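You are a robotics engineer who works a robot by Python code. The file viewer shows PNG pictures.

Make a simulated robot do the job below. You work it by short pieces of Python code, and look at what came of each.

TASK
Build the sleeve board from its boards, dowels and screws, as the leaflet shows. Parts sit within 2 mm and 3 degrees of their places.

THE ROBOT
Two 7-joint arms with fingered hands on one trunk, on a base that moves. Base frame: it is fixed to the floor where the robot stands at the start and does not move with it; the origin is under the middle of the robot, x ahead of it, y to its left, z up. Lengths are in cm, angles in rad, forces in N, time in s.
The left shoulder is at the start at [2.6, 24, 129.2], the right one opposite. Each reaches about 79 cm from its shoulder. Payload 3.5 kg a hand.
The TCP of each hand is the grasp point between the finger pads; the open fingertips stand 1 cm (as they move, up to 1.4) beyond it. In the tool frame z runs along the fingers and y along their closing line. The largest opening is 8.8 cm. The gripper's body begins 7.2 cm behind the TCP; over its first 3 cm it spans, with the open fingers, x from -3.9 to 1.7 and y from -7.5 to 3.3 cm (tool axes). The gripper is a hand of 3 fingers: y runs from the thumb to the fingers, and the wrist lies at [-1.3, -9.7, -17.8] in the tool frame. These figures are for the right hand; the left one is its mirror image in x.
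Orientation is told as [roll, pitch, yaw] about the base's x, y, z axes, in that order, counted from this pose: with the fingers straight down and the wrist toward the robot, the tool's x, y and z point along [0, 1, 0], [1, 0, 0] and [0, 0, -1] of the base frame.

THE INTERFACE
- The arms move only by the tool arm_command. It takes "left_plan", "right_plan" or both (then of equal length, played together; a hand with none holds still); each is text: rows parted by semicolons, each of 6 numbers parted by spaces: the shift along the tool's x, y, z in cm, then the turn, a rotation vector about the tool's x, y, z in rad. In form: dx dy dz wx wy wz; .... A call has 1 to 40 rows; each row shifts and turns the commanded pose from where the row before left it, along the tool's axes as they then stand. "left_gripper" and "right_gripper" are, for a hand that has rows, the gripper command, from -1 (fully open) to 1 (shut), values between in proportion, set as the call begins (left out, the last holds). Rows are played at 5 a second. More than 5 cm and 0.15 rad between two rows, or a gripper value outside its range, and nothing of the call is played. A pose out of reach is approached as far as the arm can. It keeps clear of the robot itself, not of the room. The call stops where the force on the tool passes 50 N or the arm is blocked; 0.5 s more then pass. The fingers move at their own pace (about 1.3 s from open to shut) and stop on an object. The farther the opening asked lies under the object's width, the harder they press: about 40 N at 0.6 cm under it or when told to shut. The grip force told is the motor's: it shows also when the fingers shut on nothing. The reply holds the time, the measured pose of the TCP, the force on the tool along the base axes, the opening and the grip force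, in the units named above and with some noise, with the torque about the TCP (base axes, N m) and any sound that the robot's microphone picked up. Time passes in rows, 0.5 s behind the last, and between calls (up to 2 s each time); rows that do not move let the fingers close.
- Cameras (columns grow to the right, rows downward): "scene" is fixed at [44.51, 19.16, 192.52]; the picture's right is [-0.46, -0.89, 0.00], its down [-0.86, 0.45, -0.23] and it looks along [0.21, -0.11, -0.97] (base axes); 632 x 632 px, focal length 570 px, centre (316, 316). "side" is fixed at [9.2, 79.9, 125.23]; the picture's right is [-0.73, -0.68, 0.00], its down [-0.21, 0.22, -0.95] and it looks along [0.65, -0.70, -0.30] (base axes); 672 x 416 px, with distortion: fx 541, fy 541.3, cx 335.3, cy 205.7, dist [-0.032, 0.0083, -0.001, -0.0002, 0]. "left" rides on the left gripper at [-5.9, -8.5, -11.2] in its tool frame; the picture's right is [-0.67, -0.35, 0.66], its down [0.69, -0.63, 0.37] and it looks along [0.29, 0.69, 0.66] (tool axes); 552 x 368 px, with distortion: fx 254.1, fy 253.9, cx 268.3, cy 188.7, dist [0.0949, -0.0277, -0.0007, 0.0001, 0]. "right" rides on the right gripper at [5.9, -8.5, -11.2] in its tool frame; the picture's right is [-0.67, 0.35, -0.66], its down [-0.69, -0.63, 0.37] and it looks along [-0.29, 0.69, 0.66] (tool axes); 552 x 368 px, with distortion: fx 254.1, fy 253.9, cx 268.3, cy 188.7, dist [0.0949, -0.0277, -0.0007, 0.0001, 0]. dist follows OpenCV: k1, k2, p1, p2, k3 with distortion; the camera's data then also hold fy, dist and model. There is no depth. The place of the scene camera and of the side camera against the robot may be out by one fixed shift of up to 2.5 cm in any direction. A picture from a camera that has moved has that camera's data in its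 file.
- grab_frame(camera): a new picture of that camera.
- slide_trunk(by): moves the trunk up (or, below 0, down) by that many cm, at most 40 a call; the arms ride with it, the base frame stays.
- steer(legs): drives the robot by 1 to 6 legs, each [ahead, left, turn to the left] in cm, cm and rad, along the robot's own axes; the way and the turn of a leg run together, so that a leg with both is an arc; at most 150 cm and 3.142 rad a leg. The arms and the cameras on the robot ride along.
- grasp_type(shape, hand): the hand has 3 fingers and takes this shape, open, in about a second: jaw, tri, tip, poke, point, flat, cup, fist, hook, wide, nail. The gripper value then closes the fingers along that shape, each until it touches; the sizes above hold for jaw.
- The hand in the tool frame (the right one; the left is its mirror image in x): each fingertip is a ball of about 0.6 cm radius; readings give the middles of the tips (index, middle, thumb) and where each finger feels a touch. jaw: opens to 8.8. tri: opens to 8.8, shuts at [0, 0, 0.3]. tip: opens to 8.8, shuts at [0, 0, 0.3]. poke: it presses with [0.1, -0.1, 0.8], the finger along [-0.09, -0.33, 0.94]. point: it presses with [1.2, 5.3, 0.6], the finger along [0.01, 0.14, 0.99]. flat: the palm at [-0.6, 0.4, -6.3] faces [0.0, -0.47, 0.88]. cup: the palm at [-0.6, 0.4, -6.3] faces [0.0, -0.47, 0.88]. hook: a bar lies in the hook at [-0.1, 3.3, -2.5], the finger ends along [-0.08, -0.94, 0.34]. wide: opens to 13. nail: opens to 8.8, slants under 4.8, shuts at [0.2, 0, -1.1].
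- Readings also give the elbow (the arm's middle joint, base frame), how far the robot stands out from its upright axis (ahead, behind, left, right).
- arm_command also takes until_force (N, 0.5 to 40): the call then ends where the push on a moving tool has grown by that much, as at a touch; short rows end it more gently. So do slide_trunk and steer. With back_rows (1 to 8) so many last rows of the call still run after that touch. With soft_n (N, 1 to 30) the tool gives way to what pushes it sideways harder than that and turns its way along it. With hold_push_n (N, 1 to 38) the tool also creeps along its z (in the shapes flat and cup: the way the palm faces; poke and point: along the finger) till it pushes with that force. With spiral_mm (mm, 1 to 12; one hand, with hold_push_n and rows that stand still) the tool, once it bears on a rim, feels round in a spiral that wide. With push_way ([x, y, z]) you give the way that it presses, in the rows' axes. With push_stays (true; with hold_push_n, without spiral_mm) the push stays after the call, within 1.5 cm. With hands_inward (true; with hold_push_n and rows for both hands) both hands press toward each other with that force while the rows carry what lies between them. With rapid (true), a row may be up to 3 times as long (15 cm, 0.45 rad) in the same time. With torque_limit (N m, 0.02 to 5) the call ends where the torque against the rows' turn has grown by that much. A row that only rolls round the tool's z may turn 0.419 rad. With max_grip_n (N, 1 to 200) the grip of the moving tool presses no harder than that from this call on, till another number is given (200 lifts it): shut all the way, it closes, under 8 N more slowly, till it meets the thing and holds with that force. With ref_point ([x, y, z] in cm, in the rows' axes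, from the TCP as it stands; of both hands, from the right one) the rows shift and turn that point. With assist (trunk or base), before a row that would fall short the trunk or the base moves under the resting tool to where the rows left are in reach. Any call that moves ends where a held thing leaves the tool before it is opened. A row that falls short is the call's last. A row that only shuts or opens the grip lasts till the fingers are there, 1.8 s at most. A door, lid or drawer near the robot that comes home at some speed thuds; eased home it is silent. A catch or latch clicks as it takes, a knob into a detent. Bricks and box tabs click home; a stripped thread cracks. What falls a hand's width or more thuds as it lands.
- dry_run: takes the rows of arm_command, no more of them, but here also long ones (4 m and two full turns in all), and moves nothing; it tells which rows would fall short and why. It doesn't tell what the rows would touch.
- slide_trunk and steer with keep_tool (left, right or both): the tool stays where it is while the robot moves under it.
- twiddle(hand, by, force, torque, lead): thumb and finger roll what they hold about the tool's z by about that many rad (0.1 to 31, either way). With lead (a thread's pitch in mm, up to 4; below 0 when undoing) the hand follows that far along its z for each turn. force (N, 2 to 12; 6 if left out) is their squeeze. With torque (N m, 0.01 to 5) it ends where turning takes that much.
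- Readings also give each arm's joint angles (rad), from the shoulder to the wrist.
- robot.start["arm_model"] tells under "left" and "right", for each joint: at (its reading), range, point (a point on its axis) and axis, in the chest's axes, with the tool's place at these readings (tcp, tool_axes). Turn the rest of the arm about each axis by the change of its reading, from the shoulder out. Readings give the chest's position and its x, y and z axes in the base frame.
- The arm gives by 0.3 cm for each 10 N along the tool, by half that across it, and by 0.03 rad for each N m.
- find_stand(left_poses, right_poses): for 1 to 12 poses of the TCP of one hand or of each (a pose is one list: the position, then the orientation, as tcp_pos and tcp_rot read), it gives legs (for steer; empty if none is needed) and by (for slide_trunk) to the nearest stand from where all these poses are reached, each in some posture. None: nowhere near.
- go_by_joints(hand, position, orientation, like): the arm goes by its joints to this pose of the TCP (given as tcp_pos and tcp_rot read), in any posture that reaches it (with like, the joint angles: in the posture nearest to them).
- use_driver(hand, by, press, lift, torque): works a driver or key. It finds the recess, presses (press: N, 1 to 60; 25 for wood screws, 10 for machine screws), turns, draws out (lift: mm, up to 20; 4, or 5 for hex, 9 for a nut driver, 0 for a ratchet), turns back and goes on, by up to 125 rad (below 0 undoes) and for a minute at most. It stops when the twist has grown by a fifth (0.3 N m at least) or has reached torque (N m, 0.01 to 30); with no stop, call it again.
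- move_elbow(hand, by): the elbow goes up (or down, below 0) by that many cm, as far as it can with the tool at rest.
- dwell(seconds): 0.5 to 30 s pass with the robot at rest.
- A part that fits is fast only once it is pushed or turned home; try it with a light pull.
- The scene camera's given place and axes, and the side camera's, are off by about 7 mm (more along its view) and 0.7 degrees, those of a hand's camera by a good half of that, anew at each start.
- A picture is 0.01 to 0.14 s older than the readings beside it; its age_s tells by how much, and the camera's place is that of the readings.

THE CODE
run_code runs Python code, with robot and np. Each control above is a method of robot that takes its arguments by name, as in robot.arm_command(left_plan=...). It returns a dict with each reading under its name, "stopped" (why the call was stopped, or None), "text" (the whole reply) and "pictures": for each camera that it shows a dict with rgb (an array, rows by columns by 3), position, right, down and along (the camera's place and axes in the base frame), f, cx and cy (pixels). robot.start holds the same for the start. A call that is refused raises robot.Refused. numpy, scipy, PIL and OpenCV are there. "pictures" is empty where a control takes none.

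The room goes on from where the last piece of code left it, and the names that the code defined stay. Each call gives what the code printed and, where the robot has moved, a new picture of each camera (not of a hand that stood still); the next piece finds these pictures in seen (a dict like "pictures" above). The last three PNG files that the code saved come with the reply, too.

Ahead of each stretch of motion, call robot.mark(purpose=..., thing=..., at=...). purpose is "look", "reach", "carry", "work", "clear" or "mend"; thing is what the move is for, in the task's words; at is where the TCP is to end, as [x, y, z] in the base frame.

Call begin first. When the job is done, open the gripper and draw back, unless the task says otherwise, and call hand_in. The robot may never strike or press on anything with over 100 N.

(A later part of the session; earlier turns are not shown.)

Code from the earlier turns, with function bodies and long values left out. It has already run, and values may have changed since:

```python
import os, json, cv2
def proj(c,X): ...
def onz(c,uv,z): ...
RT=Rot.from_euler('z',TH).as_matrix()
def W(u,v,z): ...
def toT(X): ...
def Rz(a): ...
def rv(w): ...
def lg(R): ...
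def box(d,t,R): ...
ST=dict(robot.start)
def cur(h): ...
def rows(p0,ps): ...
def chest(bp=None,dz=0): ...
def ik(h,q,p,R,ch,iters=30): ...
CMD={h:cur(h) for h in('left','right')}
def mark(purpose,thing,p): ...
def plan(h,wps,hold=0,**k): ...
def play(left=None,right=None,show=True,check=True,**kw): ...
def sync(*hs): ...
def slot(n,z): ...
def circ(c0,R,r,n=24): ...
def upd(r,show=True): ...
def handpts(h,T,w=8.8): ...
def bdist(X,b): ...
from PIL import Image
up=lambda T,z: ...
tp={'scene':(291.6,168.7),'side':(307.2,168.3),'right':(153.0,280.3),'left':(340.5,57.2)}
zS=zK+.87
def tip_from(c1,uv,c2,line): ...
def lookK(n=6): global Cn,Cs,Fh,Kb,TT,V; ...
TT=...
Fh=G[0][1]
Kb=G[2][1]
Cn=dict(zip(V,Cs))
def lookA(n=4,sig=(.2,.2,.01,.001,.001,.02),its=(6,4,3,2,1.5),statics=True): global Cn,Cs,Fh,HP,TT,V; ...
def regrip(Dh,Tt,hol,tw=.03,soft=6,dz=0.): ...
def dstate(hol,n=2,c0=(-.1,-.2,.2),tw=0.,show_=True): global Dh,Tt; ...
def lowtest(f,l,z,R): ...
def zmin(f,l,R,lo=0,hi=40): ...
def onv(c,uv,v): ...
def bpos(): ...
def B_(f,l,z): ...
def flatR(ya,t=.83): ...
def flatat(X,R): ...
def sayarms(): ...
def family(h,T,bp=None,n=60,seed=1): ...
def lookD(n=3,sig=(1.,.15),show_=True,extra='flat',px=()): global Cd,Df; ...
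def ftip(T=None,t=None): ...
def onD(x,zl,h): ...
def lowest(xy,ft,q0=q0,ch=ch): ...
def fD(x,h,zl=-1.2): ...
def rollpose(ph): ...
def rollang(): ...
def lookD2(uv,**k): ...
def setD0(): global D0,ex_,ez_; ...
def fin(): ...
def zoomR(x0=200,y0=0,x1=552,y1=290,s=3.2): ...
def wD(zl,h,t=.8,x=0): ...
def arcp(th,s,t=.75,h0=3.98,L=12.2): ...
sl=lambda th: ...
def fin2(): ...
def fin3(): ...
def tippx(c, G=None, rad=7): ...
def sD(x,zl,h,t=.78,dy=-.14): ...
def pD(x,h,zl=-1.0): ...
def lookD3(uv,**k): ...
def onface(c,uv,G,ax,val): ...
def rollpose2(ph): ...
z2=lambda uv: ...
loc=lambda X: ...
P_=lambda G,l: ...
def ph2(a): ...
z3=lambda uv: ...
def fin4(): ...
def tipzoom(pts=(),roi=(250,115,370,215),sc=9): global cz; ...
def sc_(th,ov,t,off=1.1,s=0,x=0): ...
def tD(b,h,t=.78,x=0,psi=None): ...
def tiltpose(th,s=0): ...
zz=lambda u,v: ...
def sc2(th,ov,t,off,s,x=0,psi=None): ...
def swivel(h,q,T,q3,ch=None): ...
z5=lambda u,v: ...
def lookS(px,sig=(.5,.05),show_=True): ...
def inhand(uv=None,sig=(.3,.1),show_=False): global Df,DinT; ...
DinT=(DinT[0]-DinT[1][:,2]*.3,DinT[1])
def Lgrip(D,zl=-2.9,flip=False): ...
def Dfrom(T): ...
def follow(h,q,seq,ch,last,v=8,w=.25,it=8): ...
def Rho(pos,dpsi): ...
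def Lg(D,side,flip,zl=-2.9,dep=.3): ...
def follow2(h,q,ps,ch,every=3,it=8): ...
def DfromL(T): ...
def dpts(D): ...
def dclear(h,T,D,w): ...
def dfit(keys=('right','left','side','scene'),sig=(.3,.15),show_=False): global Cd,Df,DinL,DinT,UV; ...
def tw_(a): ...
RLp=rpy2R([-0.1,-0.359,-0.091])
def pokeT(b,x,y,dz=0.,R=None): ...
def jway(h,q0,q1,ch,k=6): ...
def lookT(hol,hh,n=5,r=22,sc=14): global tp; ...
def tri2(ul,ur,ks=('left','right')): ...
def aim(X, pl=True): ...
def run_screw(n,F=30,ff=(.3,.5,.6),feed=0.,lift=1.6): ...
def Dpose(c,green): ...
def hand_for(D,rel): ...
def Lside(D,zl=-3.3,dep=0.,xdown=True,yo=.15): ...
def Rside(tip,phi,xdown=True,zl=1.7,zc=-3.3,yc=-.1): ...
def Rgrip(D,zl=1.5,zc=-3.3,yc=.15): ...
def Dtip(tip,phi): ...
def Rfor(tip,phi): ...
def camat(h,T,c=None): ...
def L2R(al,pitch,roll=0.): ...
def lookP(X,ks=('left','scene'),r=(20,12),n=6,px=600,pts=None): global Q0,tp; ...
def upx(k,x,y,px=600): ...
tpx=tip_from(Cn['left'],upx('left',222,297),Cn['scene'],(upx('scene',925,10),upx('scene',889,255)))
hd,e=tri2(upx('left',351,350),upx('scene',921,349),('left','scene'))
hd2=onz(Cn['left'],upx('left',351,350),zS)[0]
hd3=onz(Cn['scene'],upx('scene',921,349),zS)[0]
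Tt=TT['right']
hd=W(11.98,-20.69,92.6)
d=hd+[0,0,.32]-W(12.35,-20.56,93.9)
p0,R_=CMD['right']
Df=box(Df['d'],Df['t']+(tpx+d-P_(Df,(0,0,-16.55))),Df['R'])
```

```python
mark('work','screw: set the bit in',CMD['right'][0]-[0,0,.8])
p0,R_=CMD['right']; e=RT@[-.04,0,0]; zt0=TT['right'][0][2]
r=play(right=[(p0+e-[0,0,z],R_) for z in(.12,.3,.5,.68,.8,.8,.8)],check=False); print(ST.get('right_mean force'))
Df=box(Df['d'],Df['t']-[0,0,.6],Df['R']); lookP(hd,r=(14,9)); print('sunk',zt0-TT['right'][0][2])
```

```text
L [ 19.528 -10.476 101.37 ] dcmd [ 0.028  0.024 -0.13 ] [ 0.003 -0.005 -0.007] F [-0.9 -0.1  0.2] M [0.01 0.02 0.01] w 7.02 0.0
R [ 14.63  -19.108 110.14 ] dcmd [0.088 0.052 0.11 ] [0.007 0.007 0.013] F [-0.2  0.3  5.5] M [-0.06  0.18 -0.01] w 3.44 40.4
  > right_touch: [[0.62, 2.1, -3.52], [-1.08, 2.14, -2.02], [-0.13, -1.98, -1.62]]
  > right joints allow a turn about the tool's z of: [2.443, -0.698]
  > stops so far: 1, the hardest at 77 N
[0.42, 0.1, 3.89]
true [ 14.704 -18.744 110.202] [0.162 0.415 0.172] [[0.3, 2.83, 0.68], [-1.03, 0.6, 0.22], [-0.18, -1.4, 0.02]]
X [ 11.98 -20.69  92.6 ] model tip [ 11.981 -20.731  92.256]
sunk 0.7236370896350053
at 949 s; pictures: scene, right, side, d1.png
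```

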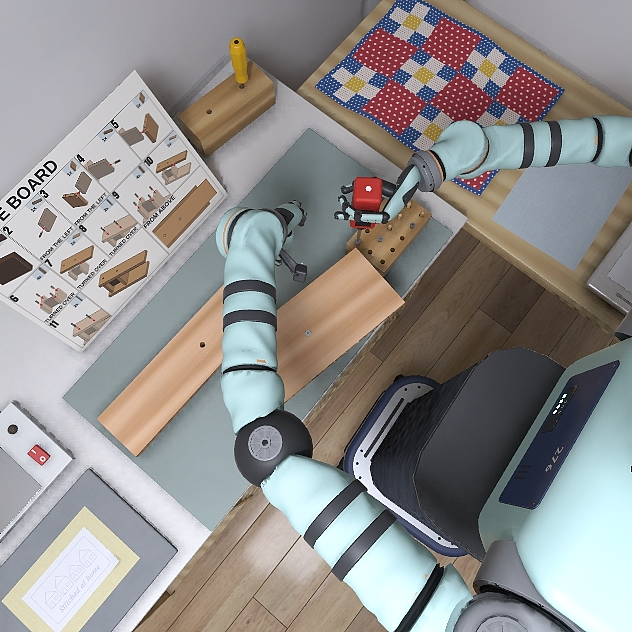

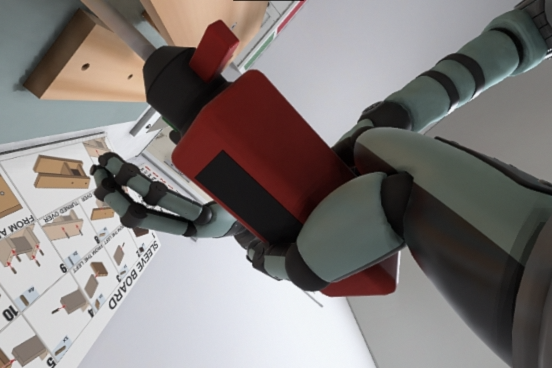

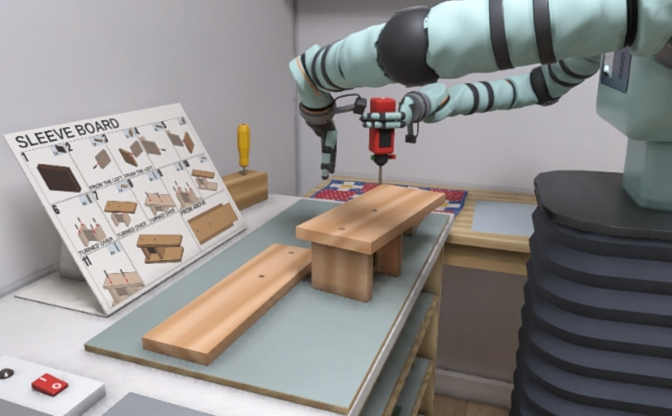

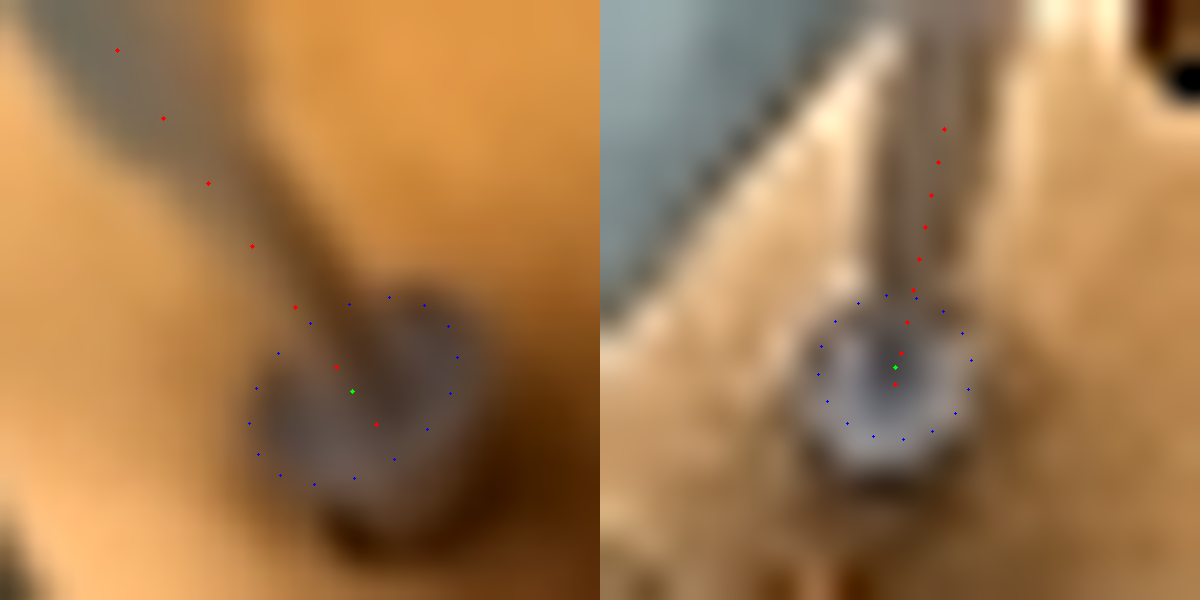

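```python
mark('carry','screw for the outer post',CMD['right'][0]+[0,0,2.5])
p0,R_=CMD['right']
r=play(right=[(p0+[0,0,z],R_) for z in(.2,.55,1.,1.5,2.,2.3,2.4)],check=False)
Df=box(Df['d'],Df['t']+[0,0,2.3],Df['R']); lookP(hd+[0,0,.5],r=(26,14))
```

```text
L [ 19.553 -10.595 101.32 ] dcmd [ 0.053 -0.095 -0.18 ] [ 0.003 -0.005 -0.007] F [ 1.4 -0.1  0.4] M [-0.   -0.01  0.01] w 7.02 0.1
R [ 14.553 -19.162 112.48 ] dcmd [ 0.011 -0.003  0.05 ] [0.007 0.004 0.013] F [-0.3 -0.1 -3.3] M [ 0.06 -0.09  0.01] w 3.44 40.1
  > right_touch: [[0.55, 2.06, -3.47], [-1.14, 2.2, -1.92], [-0.12, -2.03, -1.56]]
  > right joints allow a turn about the tool's z of: [2.269, -0.698]
  > stops so far: 1, the hardest at 77 N
true [ 14.705 -18.728 112.464] [0.163 0.431 0.034] [[0.39, 2.81, 0.64], [-1.03, 0.6, 0.22], [-0.15, -1.39, -0.05]]
X [ 11.98 -20.69  93.1 ] model tip [ 11.981 -20.731  94.556]
at 951 s; pictures: scene, right, side, d1.png
```

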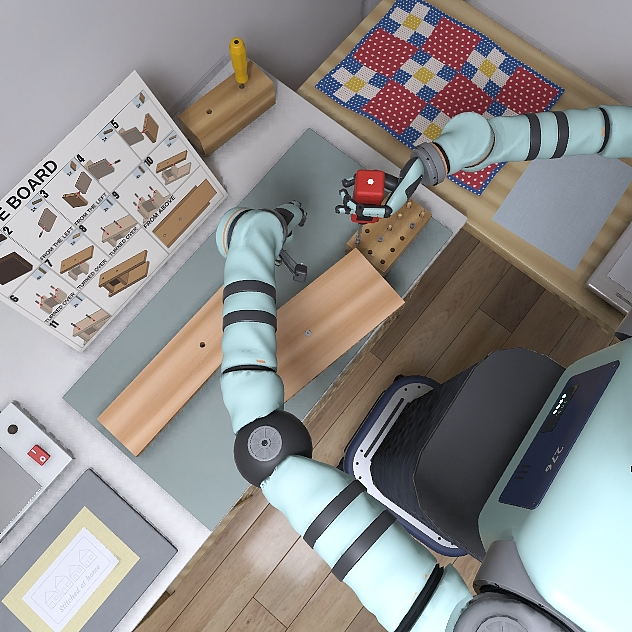

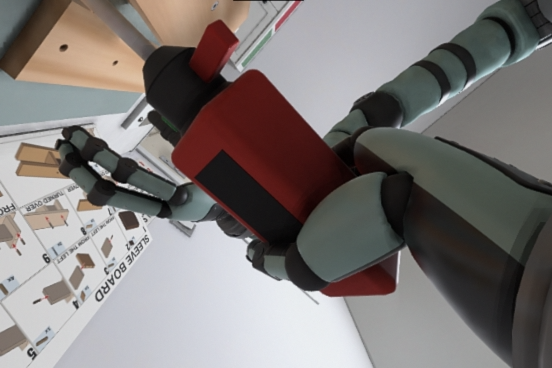

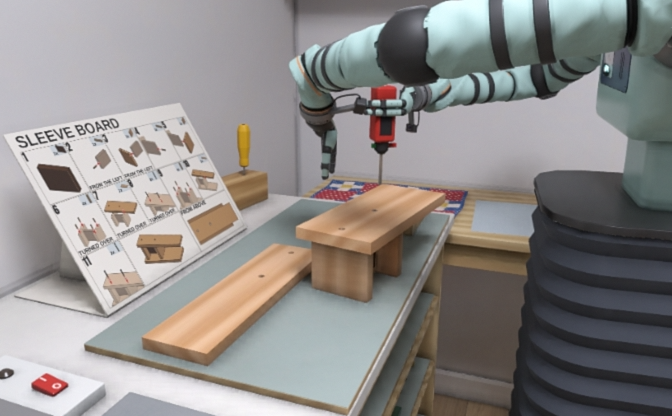

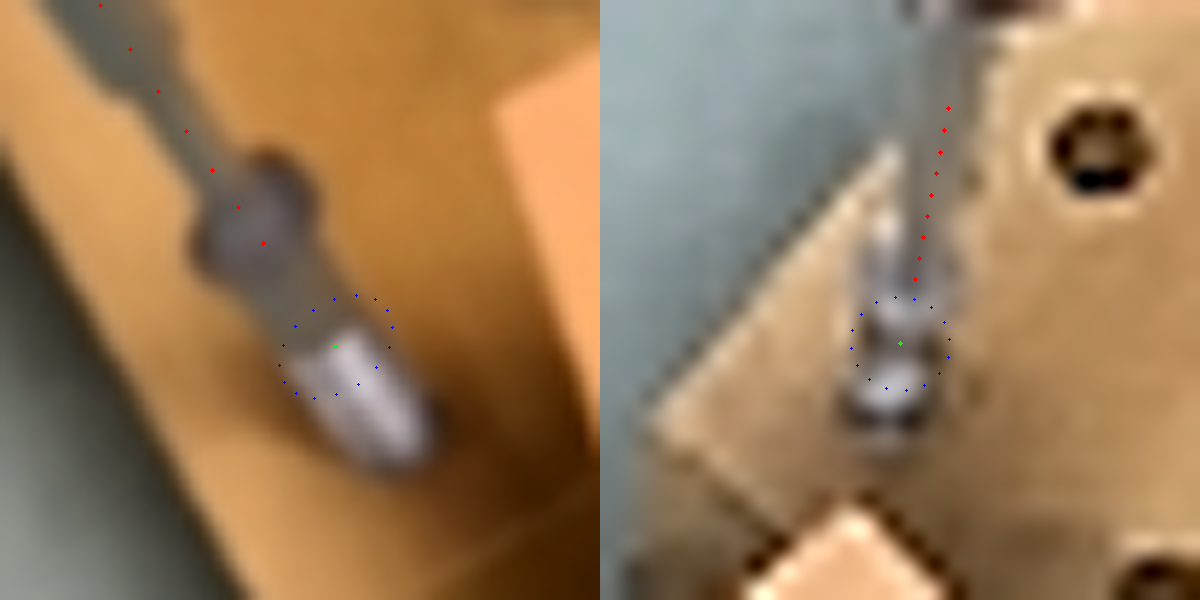

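```python
p0,R_=CMD['right']
r=play(right=plan('right',[(p0+[0,0,4.2],R_)],v=1.2),check=False)
Df=box(Df['d'],Df['t']+[0,0,4.2],Df['R']); lookP(hd+[0,0,2.8],r=(34,16))
```

```text
L [ 19.553 -10.595 101.32 ] dcmd [ 0.053 -0.095 -0.18 ] [ 0.003 -0.005 -0.007] F [ 0.1 -0.9 -0.5] M [-0.04 -0.02  0.01] w 7.02 0.1
R [ 14.909 -19.193 116.69 ] dcmd [ 0.367 -0.034  0.06 ] [0.007 0.004 0.013] F [-1.1  0.2 -3.2] M [ 0.04 -0.08  0.03] w 3.44 39.6
  > right_touch: [[0.62, 2.06, -3.52], [-1.16, 2.23, -1.96], [-0.06, -2.04, -1.61]]
  > right joints allow a turn about the tool's z of: [2.269, -0.698]
  > stops so far: 1, the hardest at 77 N
true [ 14.775 -19.173 116.7  ] [ 0.233 -0.014  0.07 ] [[0.39, 2.81, 0.64], [-1.03, 0.6, 0.22], [-0.15, -1.39, -0.05]]
X [ 11.98 -20.69  95.4 ] model tip [ 11.981 -20.731  98.756]
at 952 s; pictures: scene, right, side, d1.png
```

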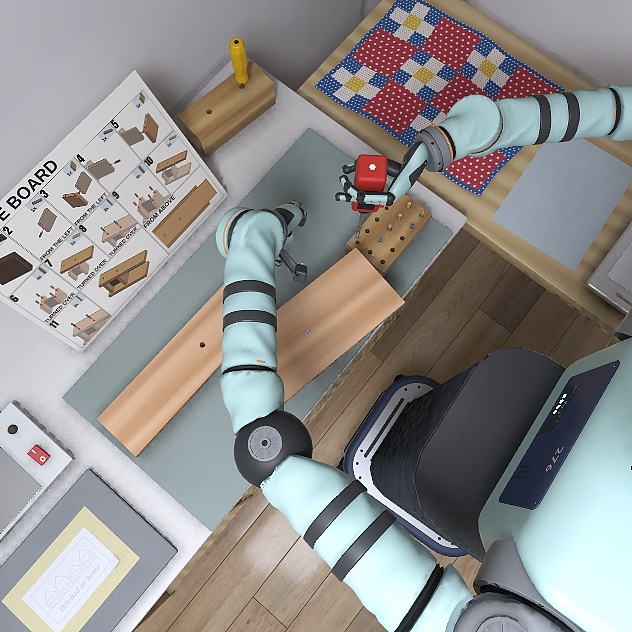

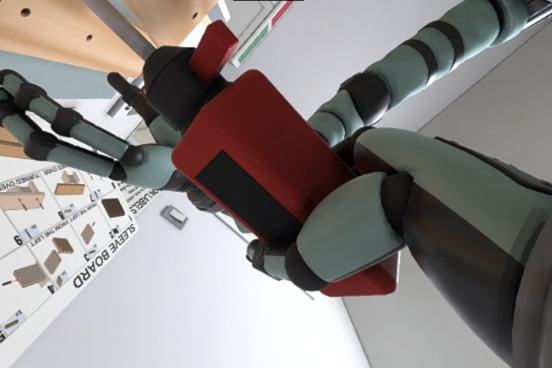

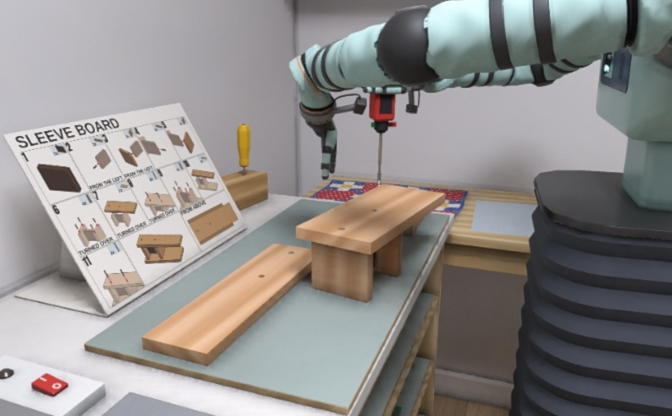

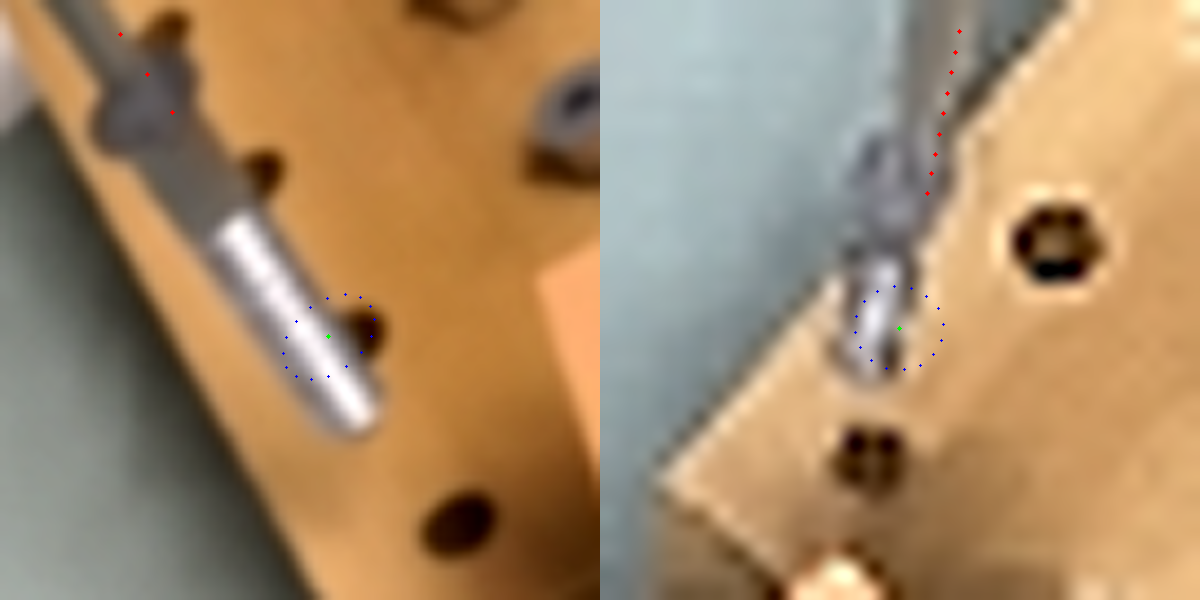

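```python
se=tip_from(Cn['left'],upx('left',357,412),Cn['scene'],(upx('scene',897,190),upx('scene',870,365))); sh_=tip_from(Cn['left'],upx('left',143,100),Cn['scene'],(upx('scene',915,100),upx('scene',870,365)))
print('screw end',toT(se),'head',toT(sh_),'tri',toT(tri2(upx('left',357,412),upx('scene',871,362),('left','scene'))[0]))
Tm=cur('right'); print('model',toT(Tm[0]+Tm[1]@(DinT[0]+DinT[1]@[0,0,-16.7-4.6])))
Df=Dfrom(Tm); dfit(keys=('right','side','scene'),sig=(.4,.1)); print(DinT[0],toT(P_(Df,(0,0,-21.3))))
```

```text
screw end [ 12.142 -20.547  94.431] head [ 12.094 -20.376  99.386] tri [ 12.155 -20.598  94.378]
model [ 12.156 -21.234  94.242]
   right tips on driver [[4.21, 2.52, 0.77], [3.7, 0.31, 2.16], [3.25, -1.64, 1.26]] in tool [[0.39, 2.81, 0.64], [-1.03, 0.6, 0.22], [-0.15, -1.39, -0.05]]
   driver [ 12.11  -20.923 115.57 ] yaw 0.609 axis [-0.009  0.012  1.   ]
[ 1.287 -0.01  -3.35 ] [ 12.299 -21.169  94.272]
at 952 s; pictures: none, as the robot has not moved
```

```python
sync(); ch=chest(); TLc=CMD['left']; TRc=CMD['right']; Tm=cur('right')
SE=Tm[1].T@(W(12.16,-20.8,94.15)-Tm[0]); print(SE)
holB=P_(Fh,(0,12.07,.9)); print(toT(holB))
def Rscrew(X,phi): R=Rfor(X,phi)[1]; return X-R@SE,R
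for phi in(60,72):
  RB=Rscrew(holB+[0,0,1.0],phi); RB2=Rscrew(holB-[0,0,4.9],phi); print('phi',phi,np.round(ik('right',ST['right_joint angles'],*RB,ch)[0],2))
  for dl in(0,.3,.6):
    R=Rz(dl)@RLp; PA=pokeT(Fh,-.6,1.27,R=R); q,ep,er,el,wr=ik('left',[.5,.6,-.8,2.1,.5,-.8,1.1],*PA,ch,50)
    X,r_=handpts('left',PA,1); XR,rR=handpts('right',RB2,3.5)
    print(' dl',dl,'A:',np.round(q,2),'%.2f'%ep,'hands %.1f'%(np.linalg.norm(X[:,None]-XR[None],axis=2)-r_[:,None]-rR[None]).min(),'driver %.1f'%dclear('left',PA,Dfrom(RB2),1))
    V2=(holB+Rz(dl)@RT@[-3,7.5,4],R); cl=camat('left',V2,None); X,r_=handpts('left',V2,1); XR,rR=handpts('right',RB,3.5)
    print('    V2',np.round(toT(V2[0]),1),np.round(proj(cl,holB)[0]),np.round(proj(cl,holB+[0,0,5])[0]),'dist %.1f'%np.linalg.norm(cl['t']-holB),'cam',np.round(toT(cl['t']),1),'hands %.1f'%(np.linalg.norm(X[:,None]-XR[None],axis=2)-r_[:,None]-rR[None]).min(),'driver %.1f'%dclear('left',V2,Dfrom(RB),1))
```

```text
[22.655 -0.077 -2.217]
[ 9.446 10.068 97.895]
phi 60 [ 1.21  0.56 -1.11  1.63 -0.66  0.37  0.25]
 dl 0 A: [ 0.5   0.65 -0.9   2.11  0.5  -1.09  1.09] 0.00 hands 3.6 driver 4.1
    V2 [  6.4  17.6 101.9] [338. 181.] [300. 138.] dist 22.0 cam [ -6.8  18.9 109.9] hands 10.8 driver 5.9
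 dl 0.3 A: [ 0.35  0.41 -0.83  2.13  0.29 -1.43  1.28] 0.00 hands 3.9 driver 6.0
    V2 [  4.4  16.3 101.9] [338. 181.] [300. 138.] dist 22.0 cam [ -8.7  13.7 109.9] hands 11.1 driver 6.0
 dl 0.6 A: [ 0.26  0.18 -0.81  2.08  0.06 -1.68  1.44] 0.00 hands 4.1 driver 6.7
    V2 [  2.7  14.6 101.9] [338. 181.] [300. 138.] dist 22.0 cam [ -8.9   8.2 109.9] hands 11.3 driver 5.9
phi 72 [ 1.2   0.48 -1.04  1.44 -0.69  0.77  0.03]
 dl 0 A: [ 0.5   0.65 -0.9   2.11  0.5  -1.09  1.09] 0.00 hands 5.2 driver 4.1
    V2 [  6.4  17.6 101.9] [338. 181.] [300. 138.] dist 22.0 cam [ -6.8  18.9 109.9] hands 10.6 driver 5.9
 dl 0.3 A: [ 0.35  0.41 -0.83  2.13  0.29 -1.43  1.28] 0.00 hands 5.7 driver 5.7
    V2 [  4.4  16.3 101.9] [338. 181.] [300. 138.] dist 22.0 cam [ -8.7  13.7 109.9] hands 10.9 driver 6.0
 dl 0.6 A: [ 0.26  0.18 -0.81  2.08  0.06 -1.68  1.44] 0.00 hands 6.0 driver 6.8
    V2 [  2.7  14.6 101.9] [338. 181.] [300. 138.] dist 22.0 cam [ -8.9   8.2 109.9] hands 11.2 driver 6.0
at 952 s; pictures: none, as the robot has not moved
```

```python
def segpts(a,b,n=8): return np.linspace(a,b,n)
def armcheck(PLx,PRx,wl=1,wr_=3.5,step=2,driver=True,boxes=()):
    ql=np.array(ST['left_joint angles']); qr=np.array(ST['right_joint angles']); ch=chest(); n=max(len(PLx),len(PRx))
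    for i in range(n):
        TLi=PLx[min(i,len(PLx)-1)]; TRi=PRx[min(i,len(PRx)-1)]
        ql,e1,_,ell,wl_=ik('left',ql,*TLi,ch,8); qr,e2,_,elr,wr2=ik('right',qr,*TRi,ch,8)
        if i%step and i<n-1: continue
        X,r_=handpts('left',TLi,wl); X=np.r_[X,segpts(ell,wl_)]; r_=np.r_[r_,[5]*8]; XR,rR=handpts('right',TRi,wr_); XR=np.r_[XR,segpts(elr,wr2)]; rR=np.r_[rR,[5]*8]
        if driver:
            Di=Dfrom(TRi); zs=np.arange(-21,5,1.5); XR=np.r_[XR,[P_(Di,(0,0,z)) for z in zs]]; rR=np.r_[rR,np.where(zs>-7,2.8,.4)]
        print(i,'arms %.1f'%(np.linalg.norm(X[:,None]-XR[None],axis=2)-r_[:,None]-rR[None]).min(),'err %.2f %.2f'%(e1,e2),np.round(ql,2),np.round(qr,2),[ (round(float((bdist(X,b)-r_).min()),1),round(float((bdist(XR,b)-rR).min()),1)) for b in boxes])
    n=max(len(PLx),len(PRx)); ex=lambda P:P+[P[-1]]*(n-len(P))
    print(robot.dry_run(left_plan=rows(cur('left'),ex(PLx)),right_plan=rows(cur('right'),ex(PRx)))['text'].split('\n')[0])
dl=.5; RLa=Rz(dl)@RLp; V2=(holB+Rz(dl)@RT@[-3,7.5,4],RLa)
PLa=plan('left',[(W(13,1,104),rv(.4*lg(RLa@TLc[1].T))@TLc[1]),V2],v=3,w=.14,blend=4)
RB=Rscrew(holB+[0,0,.9],70)
PRa=plan('right',[up(TRc,6),Rscrew(W(11,-3,100.6),58),up(RB,1.2),RB],v=2.6,blend=2.5,n=21)
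armcheck(PLa,PRa,boxes=[Fh])
```

```text
0 arms 7.4 err 0.00 0.00 [ 1.41  0.25 -1.32  0.93  1.99 -1.08 -0.24] [ 0.45  1.22 -0.57  2.   -0.53  0.45 -0.  ] [(6.7, 3.4)]
2 arms 10.2 err 0.00 0.00 [ 1.4   0.51 -1.42  1.35  1.74 -0.86  0.14] [ 0.51  1.28 -0.57  2.04 -0.51  0.42  0.08] [(4.8, 3.4)]
4 arms 12.7 err 0.00 0.00 [ 1.39  0.76 -1.5   1.73  1.31 -0.76  0.71] [ 0.65  1.28 -0.65  2.05 -0.52  0.42  0.16] [(4.6, 2.8)]
6 arms 14.2 err 0.00 0.00 [ 1.24  0.95 -1.42  2.03  0.9  -0.92  1.23] [ 0.78  1.2  -0.75  2.01 -0.56  0.43  0.19] [(4.6, 2.5)]
8 arms 16.2 err 0.00 0.00 [ 1.01  1.07 -1.32  2.25  0.63 -1.15  1.63] [ 0.88  1.1  -0.84  1.96 -0.59  0.47  0.2 ] [(3.8, 2.5)]
10 arms 18.5 err 0.00 0.00 [ 0.79  1.17 -1.25  2.4   0.43 -1.36  1.94] [ 0.97  1.   -0.9   1.89 -0.62  0.51  0.2 ] [(3.1, 2.6)]
12 arms 17.5 err 0.00 0.00 [ 0.69  1.2  -1.22  2.45  0.36 -1.45  2.06] [ 1.05  0.88 -0.95  1.81 -0.65  0.56  0.19] [(3.1, 2.6)]
14 arms 13.8 err 0.00 0.00 [ 0.69  1.19 -1.22  2.45  0.36 -1.45  2.06] [ 1.11  0.77 -0.99  1.73 -0.66  0.59  0.17] [(3.1, 2.5)]
16 arms 10.0 err 0.00 0.00 [ 0.68  1.19 -1.21  2.45  0.36 -1.45  2.05] [ 1.16  0.65 -1.02  1.63 -0.68  0.63  0.15] [(3.1, 2.3)]
18 arms 6.6 err 0.00 0.00 [ 0.67  1.19 -1.21  2.45  0.36 -1.45  2.05] [ 1.2   0.53 -1.04  1.51 -0.69  0.68  0.1 ] [(3.1, 1.9)]
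20 arms 5.9 err 0.00 0.00 [ 0.67  1.19 -1.2   2.45  0.36 -1.45  2.04] [ 1.19  0.49 -1.05  1.48 -0.7   0.71  0.07] [(3.1, 0.9)]
every row is in reach
at 952 s; pictures: scene, side
```

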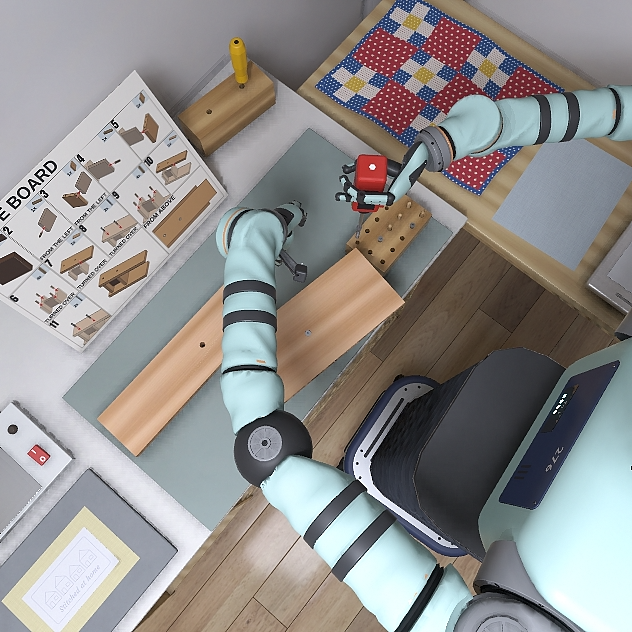

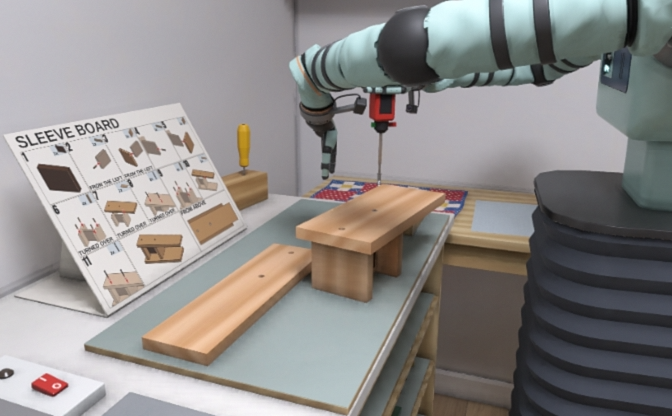

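```python
mark('carry','screw for the outer post',RB[0])
upd(robot.grasp_type(shape='poke',hand='left'),False)
r=play(left=PLa,right=PRa,check=False)
def lookH(hl,ks=('left','side'),r=(30,14),n=6,px=600,up_=1.2,body=None):
    global Q0
    lookA(n); b=Fh if body is None else body; X=P_(b,hl); Tm=cur('right'); e=Tm[0]+Tm[1]@SE; ims=[]; Q0={}
    for k,rr in zip(ks,r):
        c=Cn[k]; uv=proj(c,X+[0,0,up_])[0]; q=(int(uv[0]-rr),int(uv[1]-rr)); sc=px/(2*rr); Q0[k]=(np.array(q,float),sc)
        im=c['rgb'][max(q[1],0):q[1]+2*rr,max(q[0],0):q[0]+2*rr].astype(float); lo,hi=np.percentile(im,.5),np.percentile(im,99.7); im=np.clip((im-lo)/(hi-lo),0,1)*255
        o=cv2.resize(im.astype(np.uint8),(px,px),interpolation=cv2.INTER_CUBIC); f=lambda p:(int((p[0]-q[0])*sc),int((p[1]-q[1])*sc))
        for p in proj(c,np.array([e+[0,0,s] for s in np.arange(0,5.1,.5)])): cv2.circle(o,f(p),2,(255,0,0),-1)
        for p in proj(c,circ(X,np.eye(3),.5,16)): cv2.circle(o,f(p),1,(0,0,255),-1)
        for p in proj(c,np.array([X+[0,0,s] for s in np.arange(0,3.1,.5)])): cv2.circle(o,f(p),2,(0,255,0),-1)
        ims.append(o)
    Image.fromarray(np.concatenate(ims,1)).save('d1.png'); print('hole',toT(X),'model screw end',toT(e)); return X
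holB=lookH((0,12.07,.9))
```

```text
L [  3.066  15.159 101.99 ] dcmd [-0.152 -0.053  0.095] [-0.004 -0.     0.003] F [ 0.3 -0.2 -0.3] M [ 0.    0.03 -0.02] w 0.0 0.2
R [ 11.284  13.045 121.05 ] dcmd [ 0.179  0.166 -0.273] [-0.002 -0.001 -0.01 ] F [ 0.   0.  -3.3] M [ 0.04 -0.04 -0.02] w 3.43 40.0
  > right_touch: [[0.51, 2.09, -3.45], [-1.07, 2.24, -1.88], [-0.11, -1.98, -1.62]]
  > left joints allow a turn about the tool's z of: [2.793, -1.396]
  > right joints allow a turn about the tool's z of: [1.92, -1.222]
  > stops so far: 1, the hardest at 77 N
foot [ 7.096 -1.772 97.   ] -0.195
  left [  3.159  15.305 101.826] [-0.058  0.093 -0.069] [[-0.14, -0.02, 0.27], [0.63, -0.31, -3.92], [-0.49, -0.28, -3.44]]
  right [ 11.284  13.045 121.05 ] [ 0.179  0.166 -0.273] [[0.39, 2.81, 0.64], [-1.03, 0.6, 0.22], [-0.15, -1.39, -0.05]]
hole [ 9.43  10.07  97.896] model screw end [ 9.621 10.206 98.525]
at 959 s; pictures: scene, right, left, side, d1.png
```

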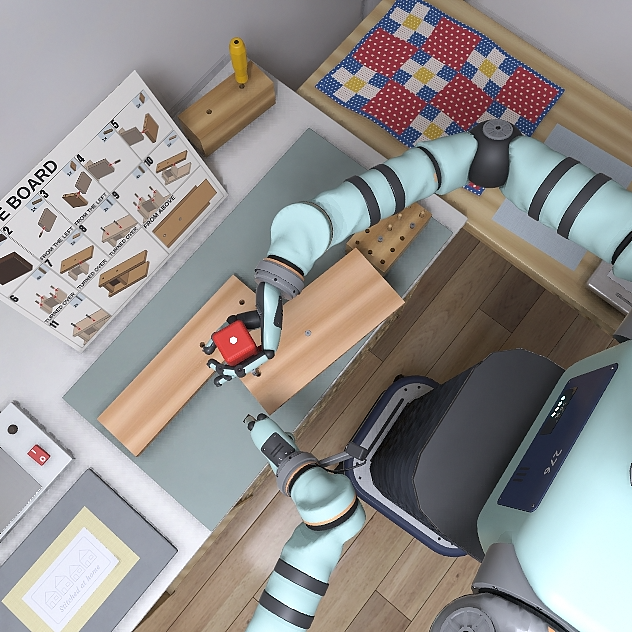

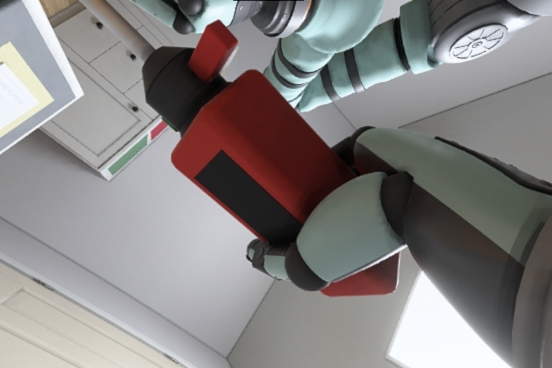

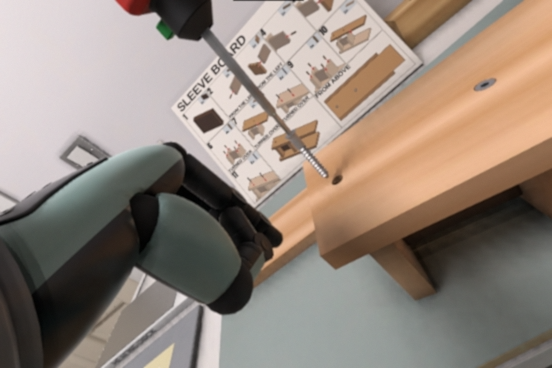

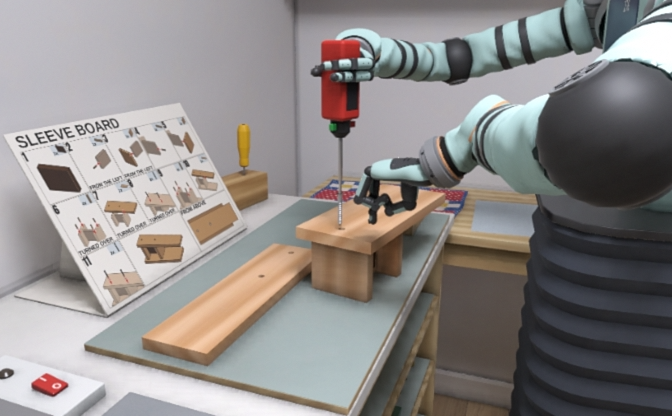

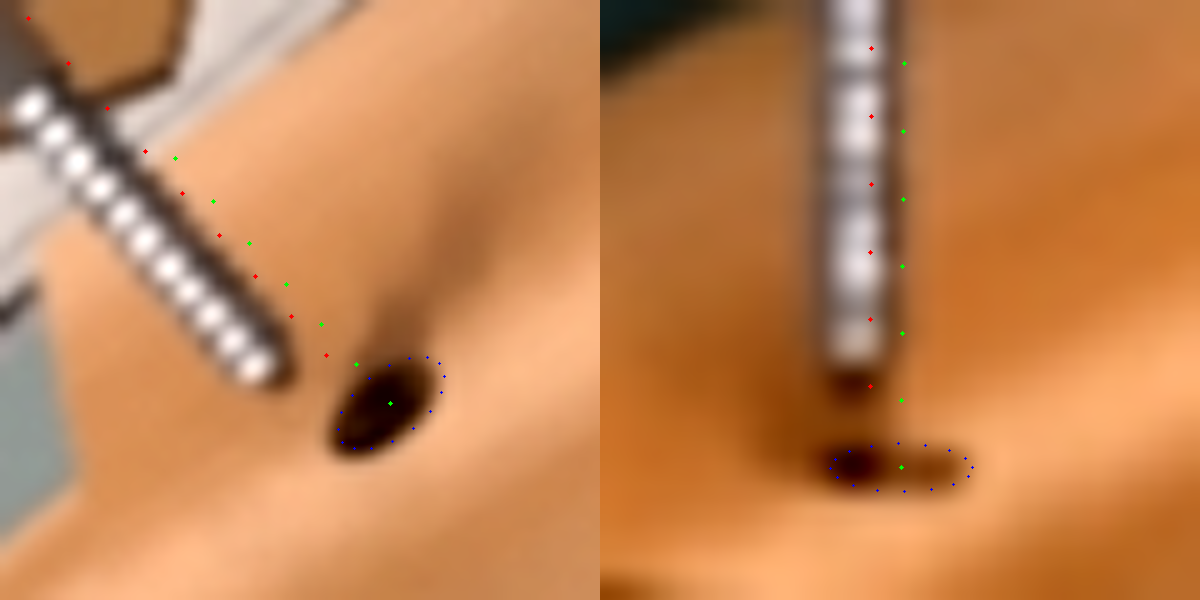

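```python
se,e1=tri2(upx('left',268,372),upx('side',853,387),('left','side')); hl,e2=tri2(upx('left',385,408),upx('side',897,467),('left','side')); print(toT(se),e1,toT(hl),e2)
sh_=tip_from(Cn['left'],upx('left',35,95),Cn['side'],(upx('side',858,10),upx('side',853,387))); print('lean',((sh_-se)/np.linalg.norm(sh_-se))@RT)
Tm=cur('right'); SE=Tm[1].T@(se-Tm[0]); d=hl+[0,0,.25]-se; print(d@RT)
p0,R_=CMD['right']; r=play(right=[(p0+d*[a,a,b],R_) for a,b in((.3,.1),(.75,.45),(1,1))],check=False)
holB=lookH((0,12.07,.9),r=(22,12),up_=.6)
```

```text
[ 9.613 10.648 98.713] 0.0938136538189116 [ 9.436 10.129 97.908] 0.027713902129381192
lean [-0.004 -0.03   1.   ]
[-0.177 -0.519 -0.555]
L [  3.069  15.168 101.99 ] dcmd [-0.148 -0.044  0.095] [-0.006 -0.     0.002] F [-0.2  0.1 -0.4] M [-0.01  0.01  0.01] w 0.0 0.0
R [ 10.951  12.415 120.59 ] dcmd [ 0.023  0.055 -0.178] [-0.002 -0.001 -0.01 ] F [ 0.4  0.2 -3.5] M [ 0.08 -0.05 -0.03] w 3.43 40.7
  > right_touch: [[0.51, 2.07, -3.38], [-1.09, 2.21, -1.95], [-0.15, -1.98, -1.67]]
  > right joints allow a turn about the tool's z of: [1.92, -1.571]
  > stops so far: 1, the hardest at 77 N
foot [ 7.095 -1.767 96.999] -0.195
  left [  3.177  15.326 101.825] [-0.041  0.114 -0.069] [[-0.14, -0.02, 0.27], [0.63, -0.31, -3.92], [-0.49, -0.28, -3.44]]
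  right [ 10.951  12.415 120.59 ] [ 0.023  0.055 -0.178] [[0.39, 2.81, 0.64], [-1.03, 0.6, 0.22], [-0.15, -1.39, -0.05]]
hole [ 9.426 10.076 97.899] model screw end [ 9.28  10.018 98.253]
at 960 s; pictures: scene, right, side, d1.png
```

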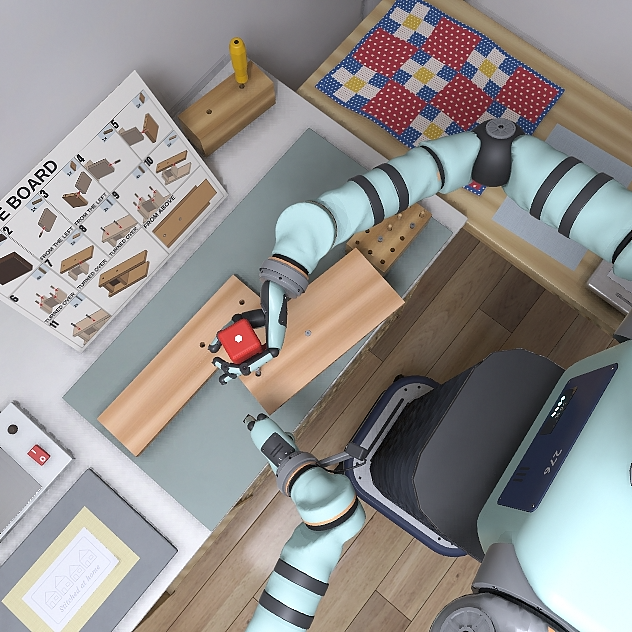

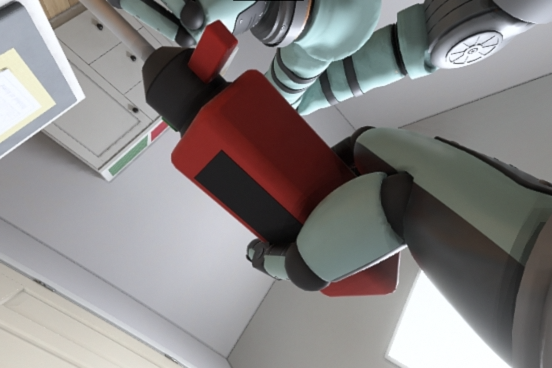

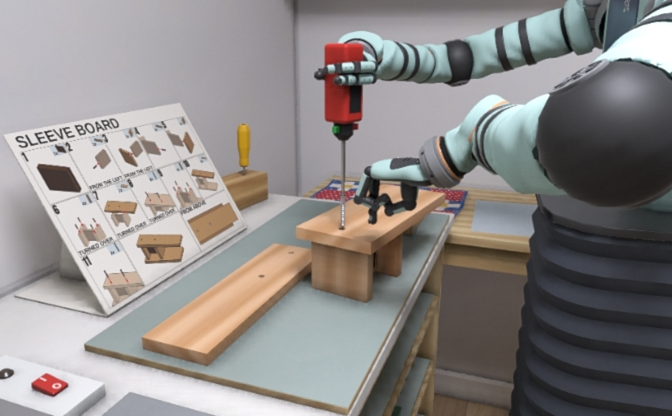

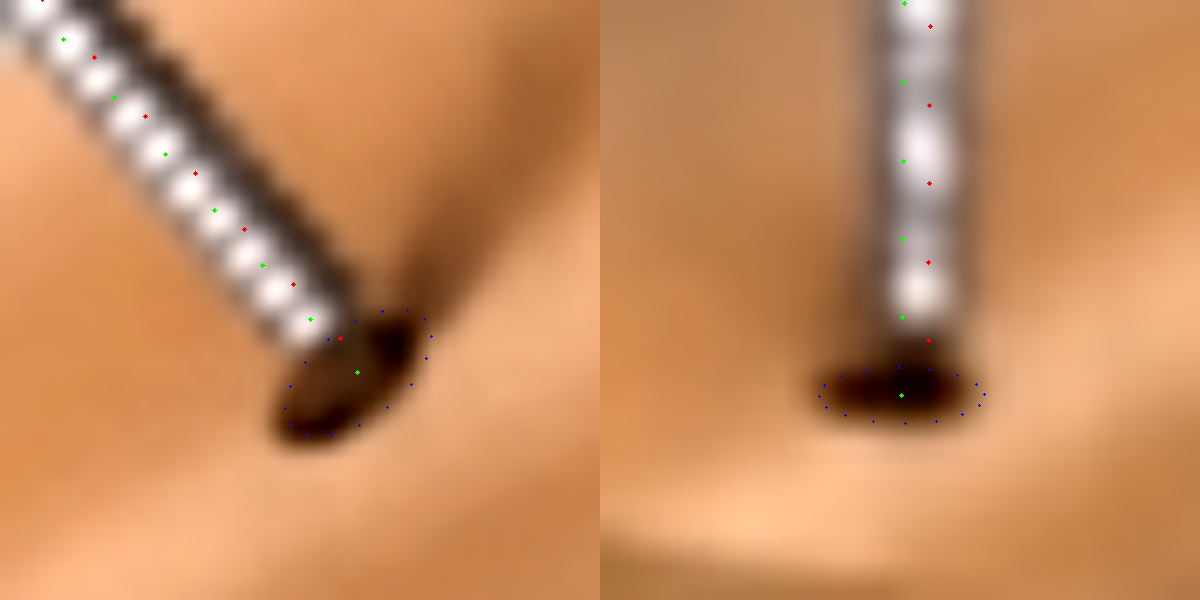

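```python
def lean_about(T,P,w): M=rv(RT@np.array(w,float)); return P+M@(T[0]-P),M@T[1]
T0=CMD['right']; Pe=T0[0]+T0[1]@SE; e=RT@[.1,.04,0]; z0=cur('right')[0][2]
ps=[]
for i,z in enumerate((.1,.35,.7,1.1,1.5,1.85,2.15,2.35,2.5,2.6,2.7)):
    T=lean_about(T0,Pe,[-.022*min(1,i/5),0,0]); ps.append((T[0]+e*min(1,(i+1)/2)-[0,0,z],T[1]))
r=play(right=ps,check=False,until_force=4.5); print('down',z0-cur('right')[0][2])
holB=lookH((0,12.07,.9),r=(34,20),up_=1.5)
```

```text
STOPPED: stopped in row 5 (right hand): the force on the tool changed by as much as was asked; the commanded pose now lies on the row's line, as far along as the tool got
L [  3.127  15.176 101.97 ] dcmd [-0.09  -0.036  0.075] [-0.007  0.004  0.001] F [0.4 0.4 0.1] M [ 0.04 -0.03 -0.01] w 0.0 0.0
R [ 11.054  12.632 120.12 ] dcmd [ 0.026 -0.259  2.11 ] [ 0.005 -0.001 -0.002] F [-0.3 -0.4 -0.4] M [ 0.06 -0.05 -0.01] w 3.42 39.9
  > right_touch: [[0.54, 2.1, -3.48], [-1.16, 2.36, -1.84], [-0.15, -1.99, -1.5]]
  > right joints allow a turn about the tool's z of: [1.92, -1.222]
  > stops so far: 1, the hardest at 77 N
  > stopped in row 5 (right hand): the force on the tool changed by as much as was asked; the commanded pose now lies on the row's line, as far along as the tool got
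down 0.46999999999999886
foot [ 7.097 -1.764 96.997] -0.194
  left [  3.253  15.337 101.803] [ 0.035  0.125 -0.092] [[-0.14, -0.02, 0.27], [0.63, -0.31, -3.92], [-0.49, -0.28, -3.44]]
  right [ 11.054  12.632 120.12 ] [ 0.026 -0.259  2.11 ] [[0.39, 2.81, 0.64], [-1.03, 0.6, 0.22], [-0.16, -1.38, 0.02]]
hole [ 9.426 10.079 97.899] model screw end [ 9.397  9.882 97.823]
at 962 s; pictures: scene, right, side, d1.png
```

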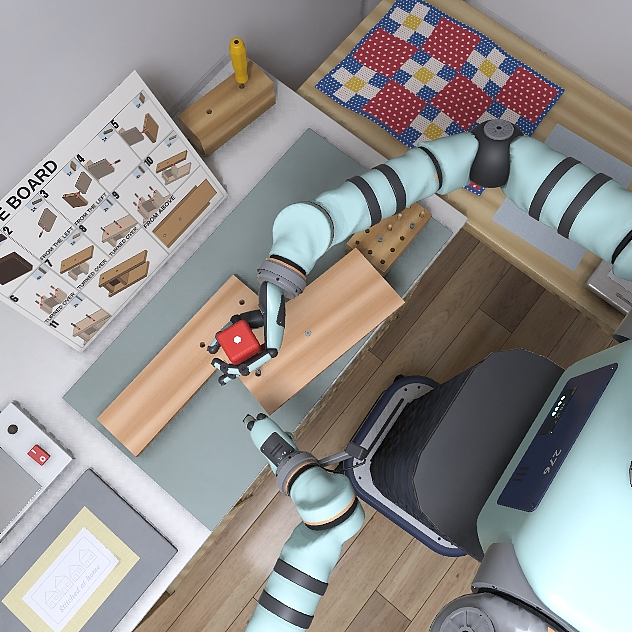

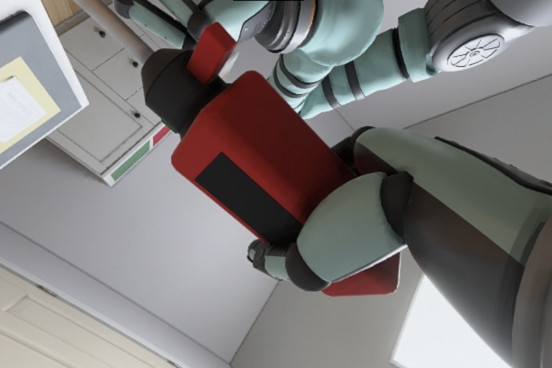

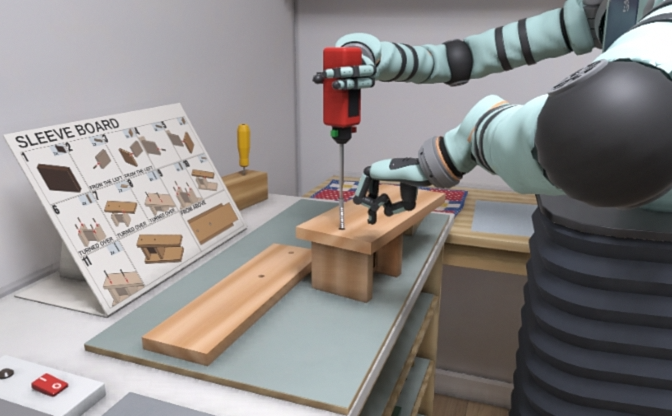

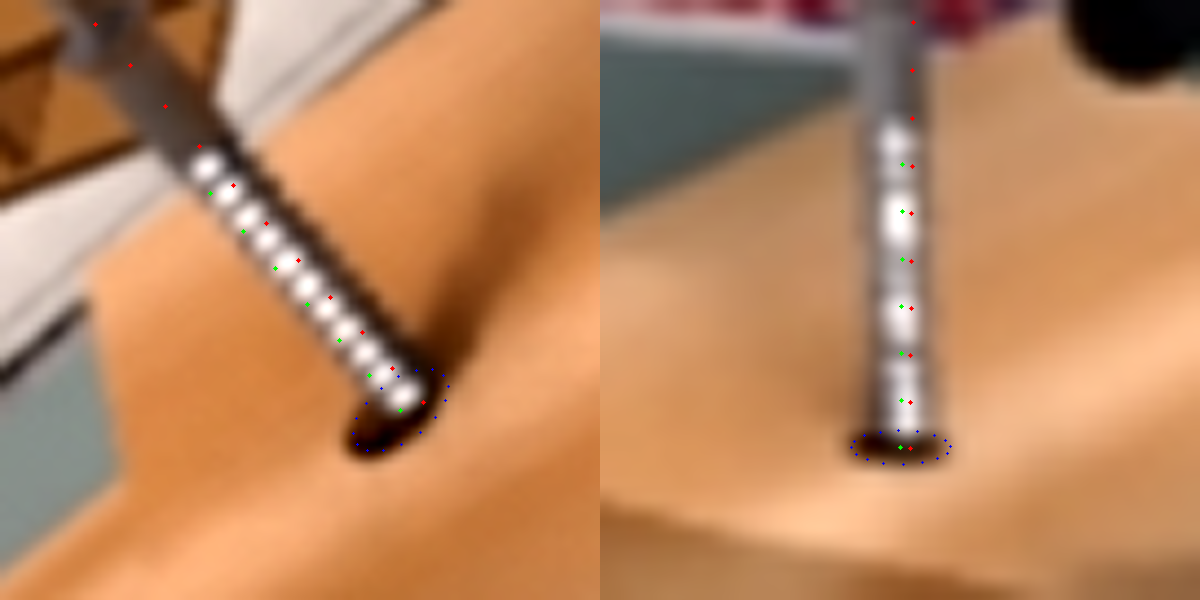

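```python
se,e1=tri2(upx('left',416,400),upx('side',905,445),('left','side')); hl,e2=tri2(upx('left',395,415),upx('side',897,447),('left','side')); print(toT(se),toT(hl))
sync('right'); p0,R_=CMD['right']; d=hl-se; d[2]=0; d=d+RT@[0,.04,0]; print(d@RT); z0=p0[2]
ps=[(p0+d*a+[0,0,z],R_) for a,z in((.1,.2),(.6,.3),(1,.25),(1,.05),(1,-.25),(1,-.6),(1,-1.),(1,-1.4),(1,-1.75),(1,-2.0),(1,-2.2),(1,-2.35))]
r=play(right=ps,check=False,until_force=7); print('down',z0-cur('right')[0][2])
holB=lookH((0,12.07,.9),r=(34,20),up_=1.5)
```

```text
[ 9.441  9.913 97.867] [ 9.438 10.143 97.907]
[-0.003  0.27   0.   ]
STOPPED: stopped in row 7 (right hand): the force on the tool changed by as much as was asked; the commanded pose now lies on the row's line, as far along as the tool got
L [  3.118  15.18  101.98 ] dcmd [-0.099 -0.032  0.085] [-0.006 -0.     0.003] F [-0.3  0.   0.8] M [-0.02  0.02  0.01] w 0.0 0.0
R [ 11.258  12.882 120.08 ] dcmd [ 0.208 -0.02   2.31 ] [-0.006  0.003  0.001] F [ 0.3 -0.6 -0.4] M [ 0.03 -0.06  0.01] w 3.42 40.2
  > right_touch: [[0.67, 2.06, -3.27], [-1.08, 2.24, -1.86], [0.04, -1.97, -1.61]]
  > right joints allow a turn about the tool's z of: [1.92, -1.222]
  > stops so far: 1, the hardest at 77 N
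  > stopped in row 7 (right hand): the force on the tool changed by as much as was asked; the commanded pose now lies on the row's line, as far along as the tool got
down 0.04000000000000625
foot [ 7.097 -1.769 96.996] -0.194
  left [  3.198  15.33  101.822] [-0.019  0.118 -0.073] [[-0.14, -0.02, 0.27], [0.63, -0.31, -3.92], [-0.49, -0.28, -3.44]]
  right [ 11.258  12.882 120.08 ] [ 0.208 -0.02   2.31 ] [[0.39, 2.81, 0.64], [-1.03, 0.6, 0.22], [-0.01, -1.39, 0.07]]
hole [ 9.424 10.074 97.898] model screw end [ 9.54   9.988 97.806]
at 963 s; pictures: scene, side, d1.png
```

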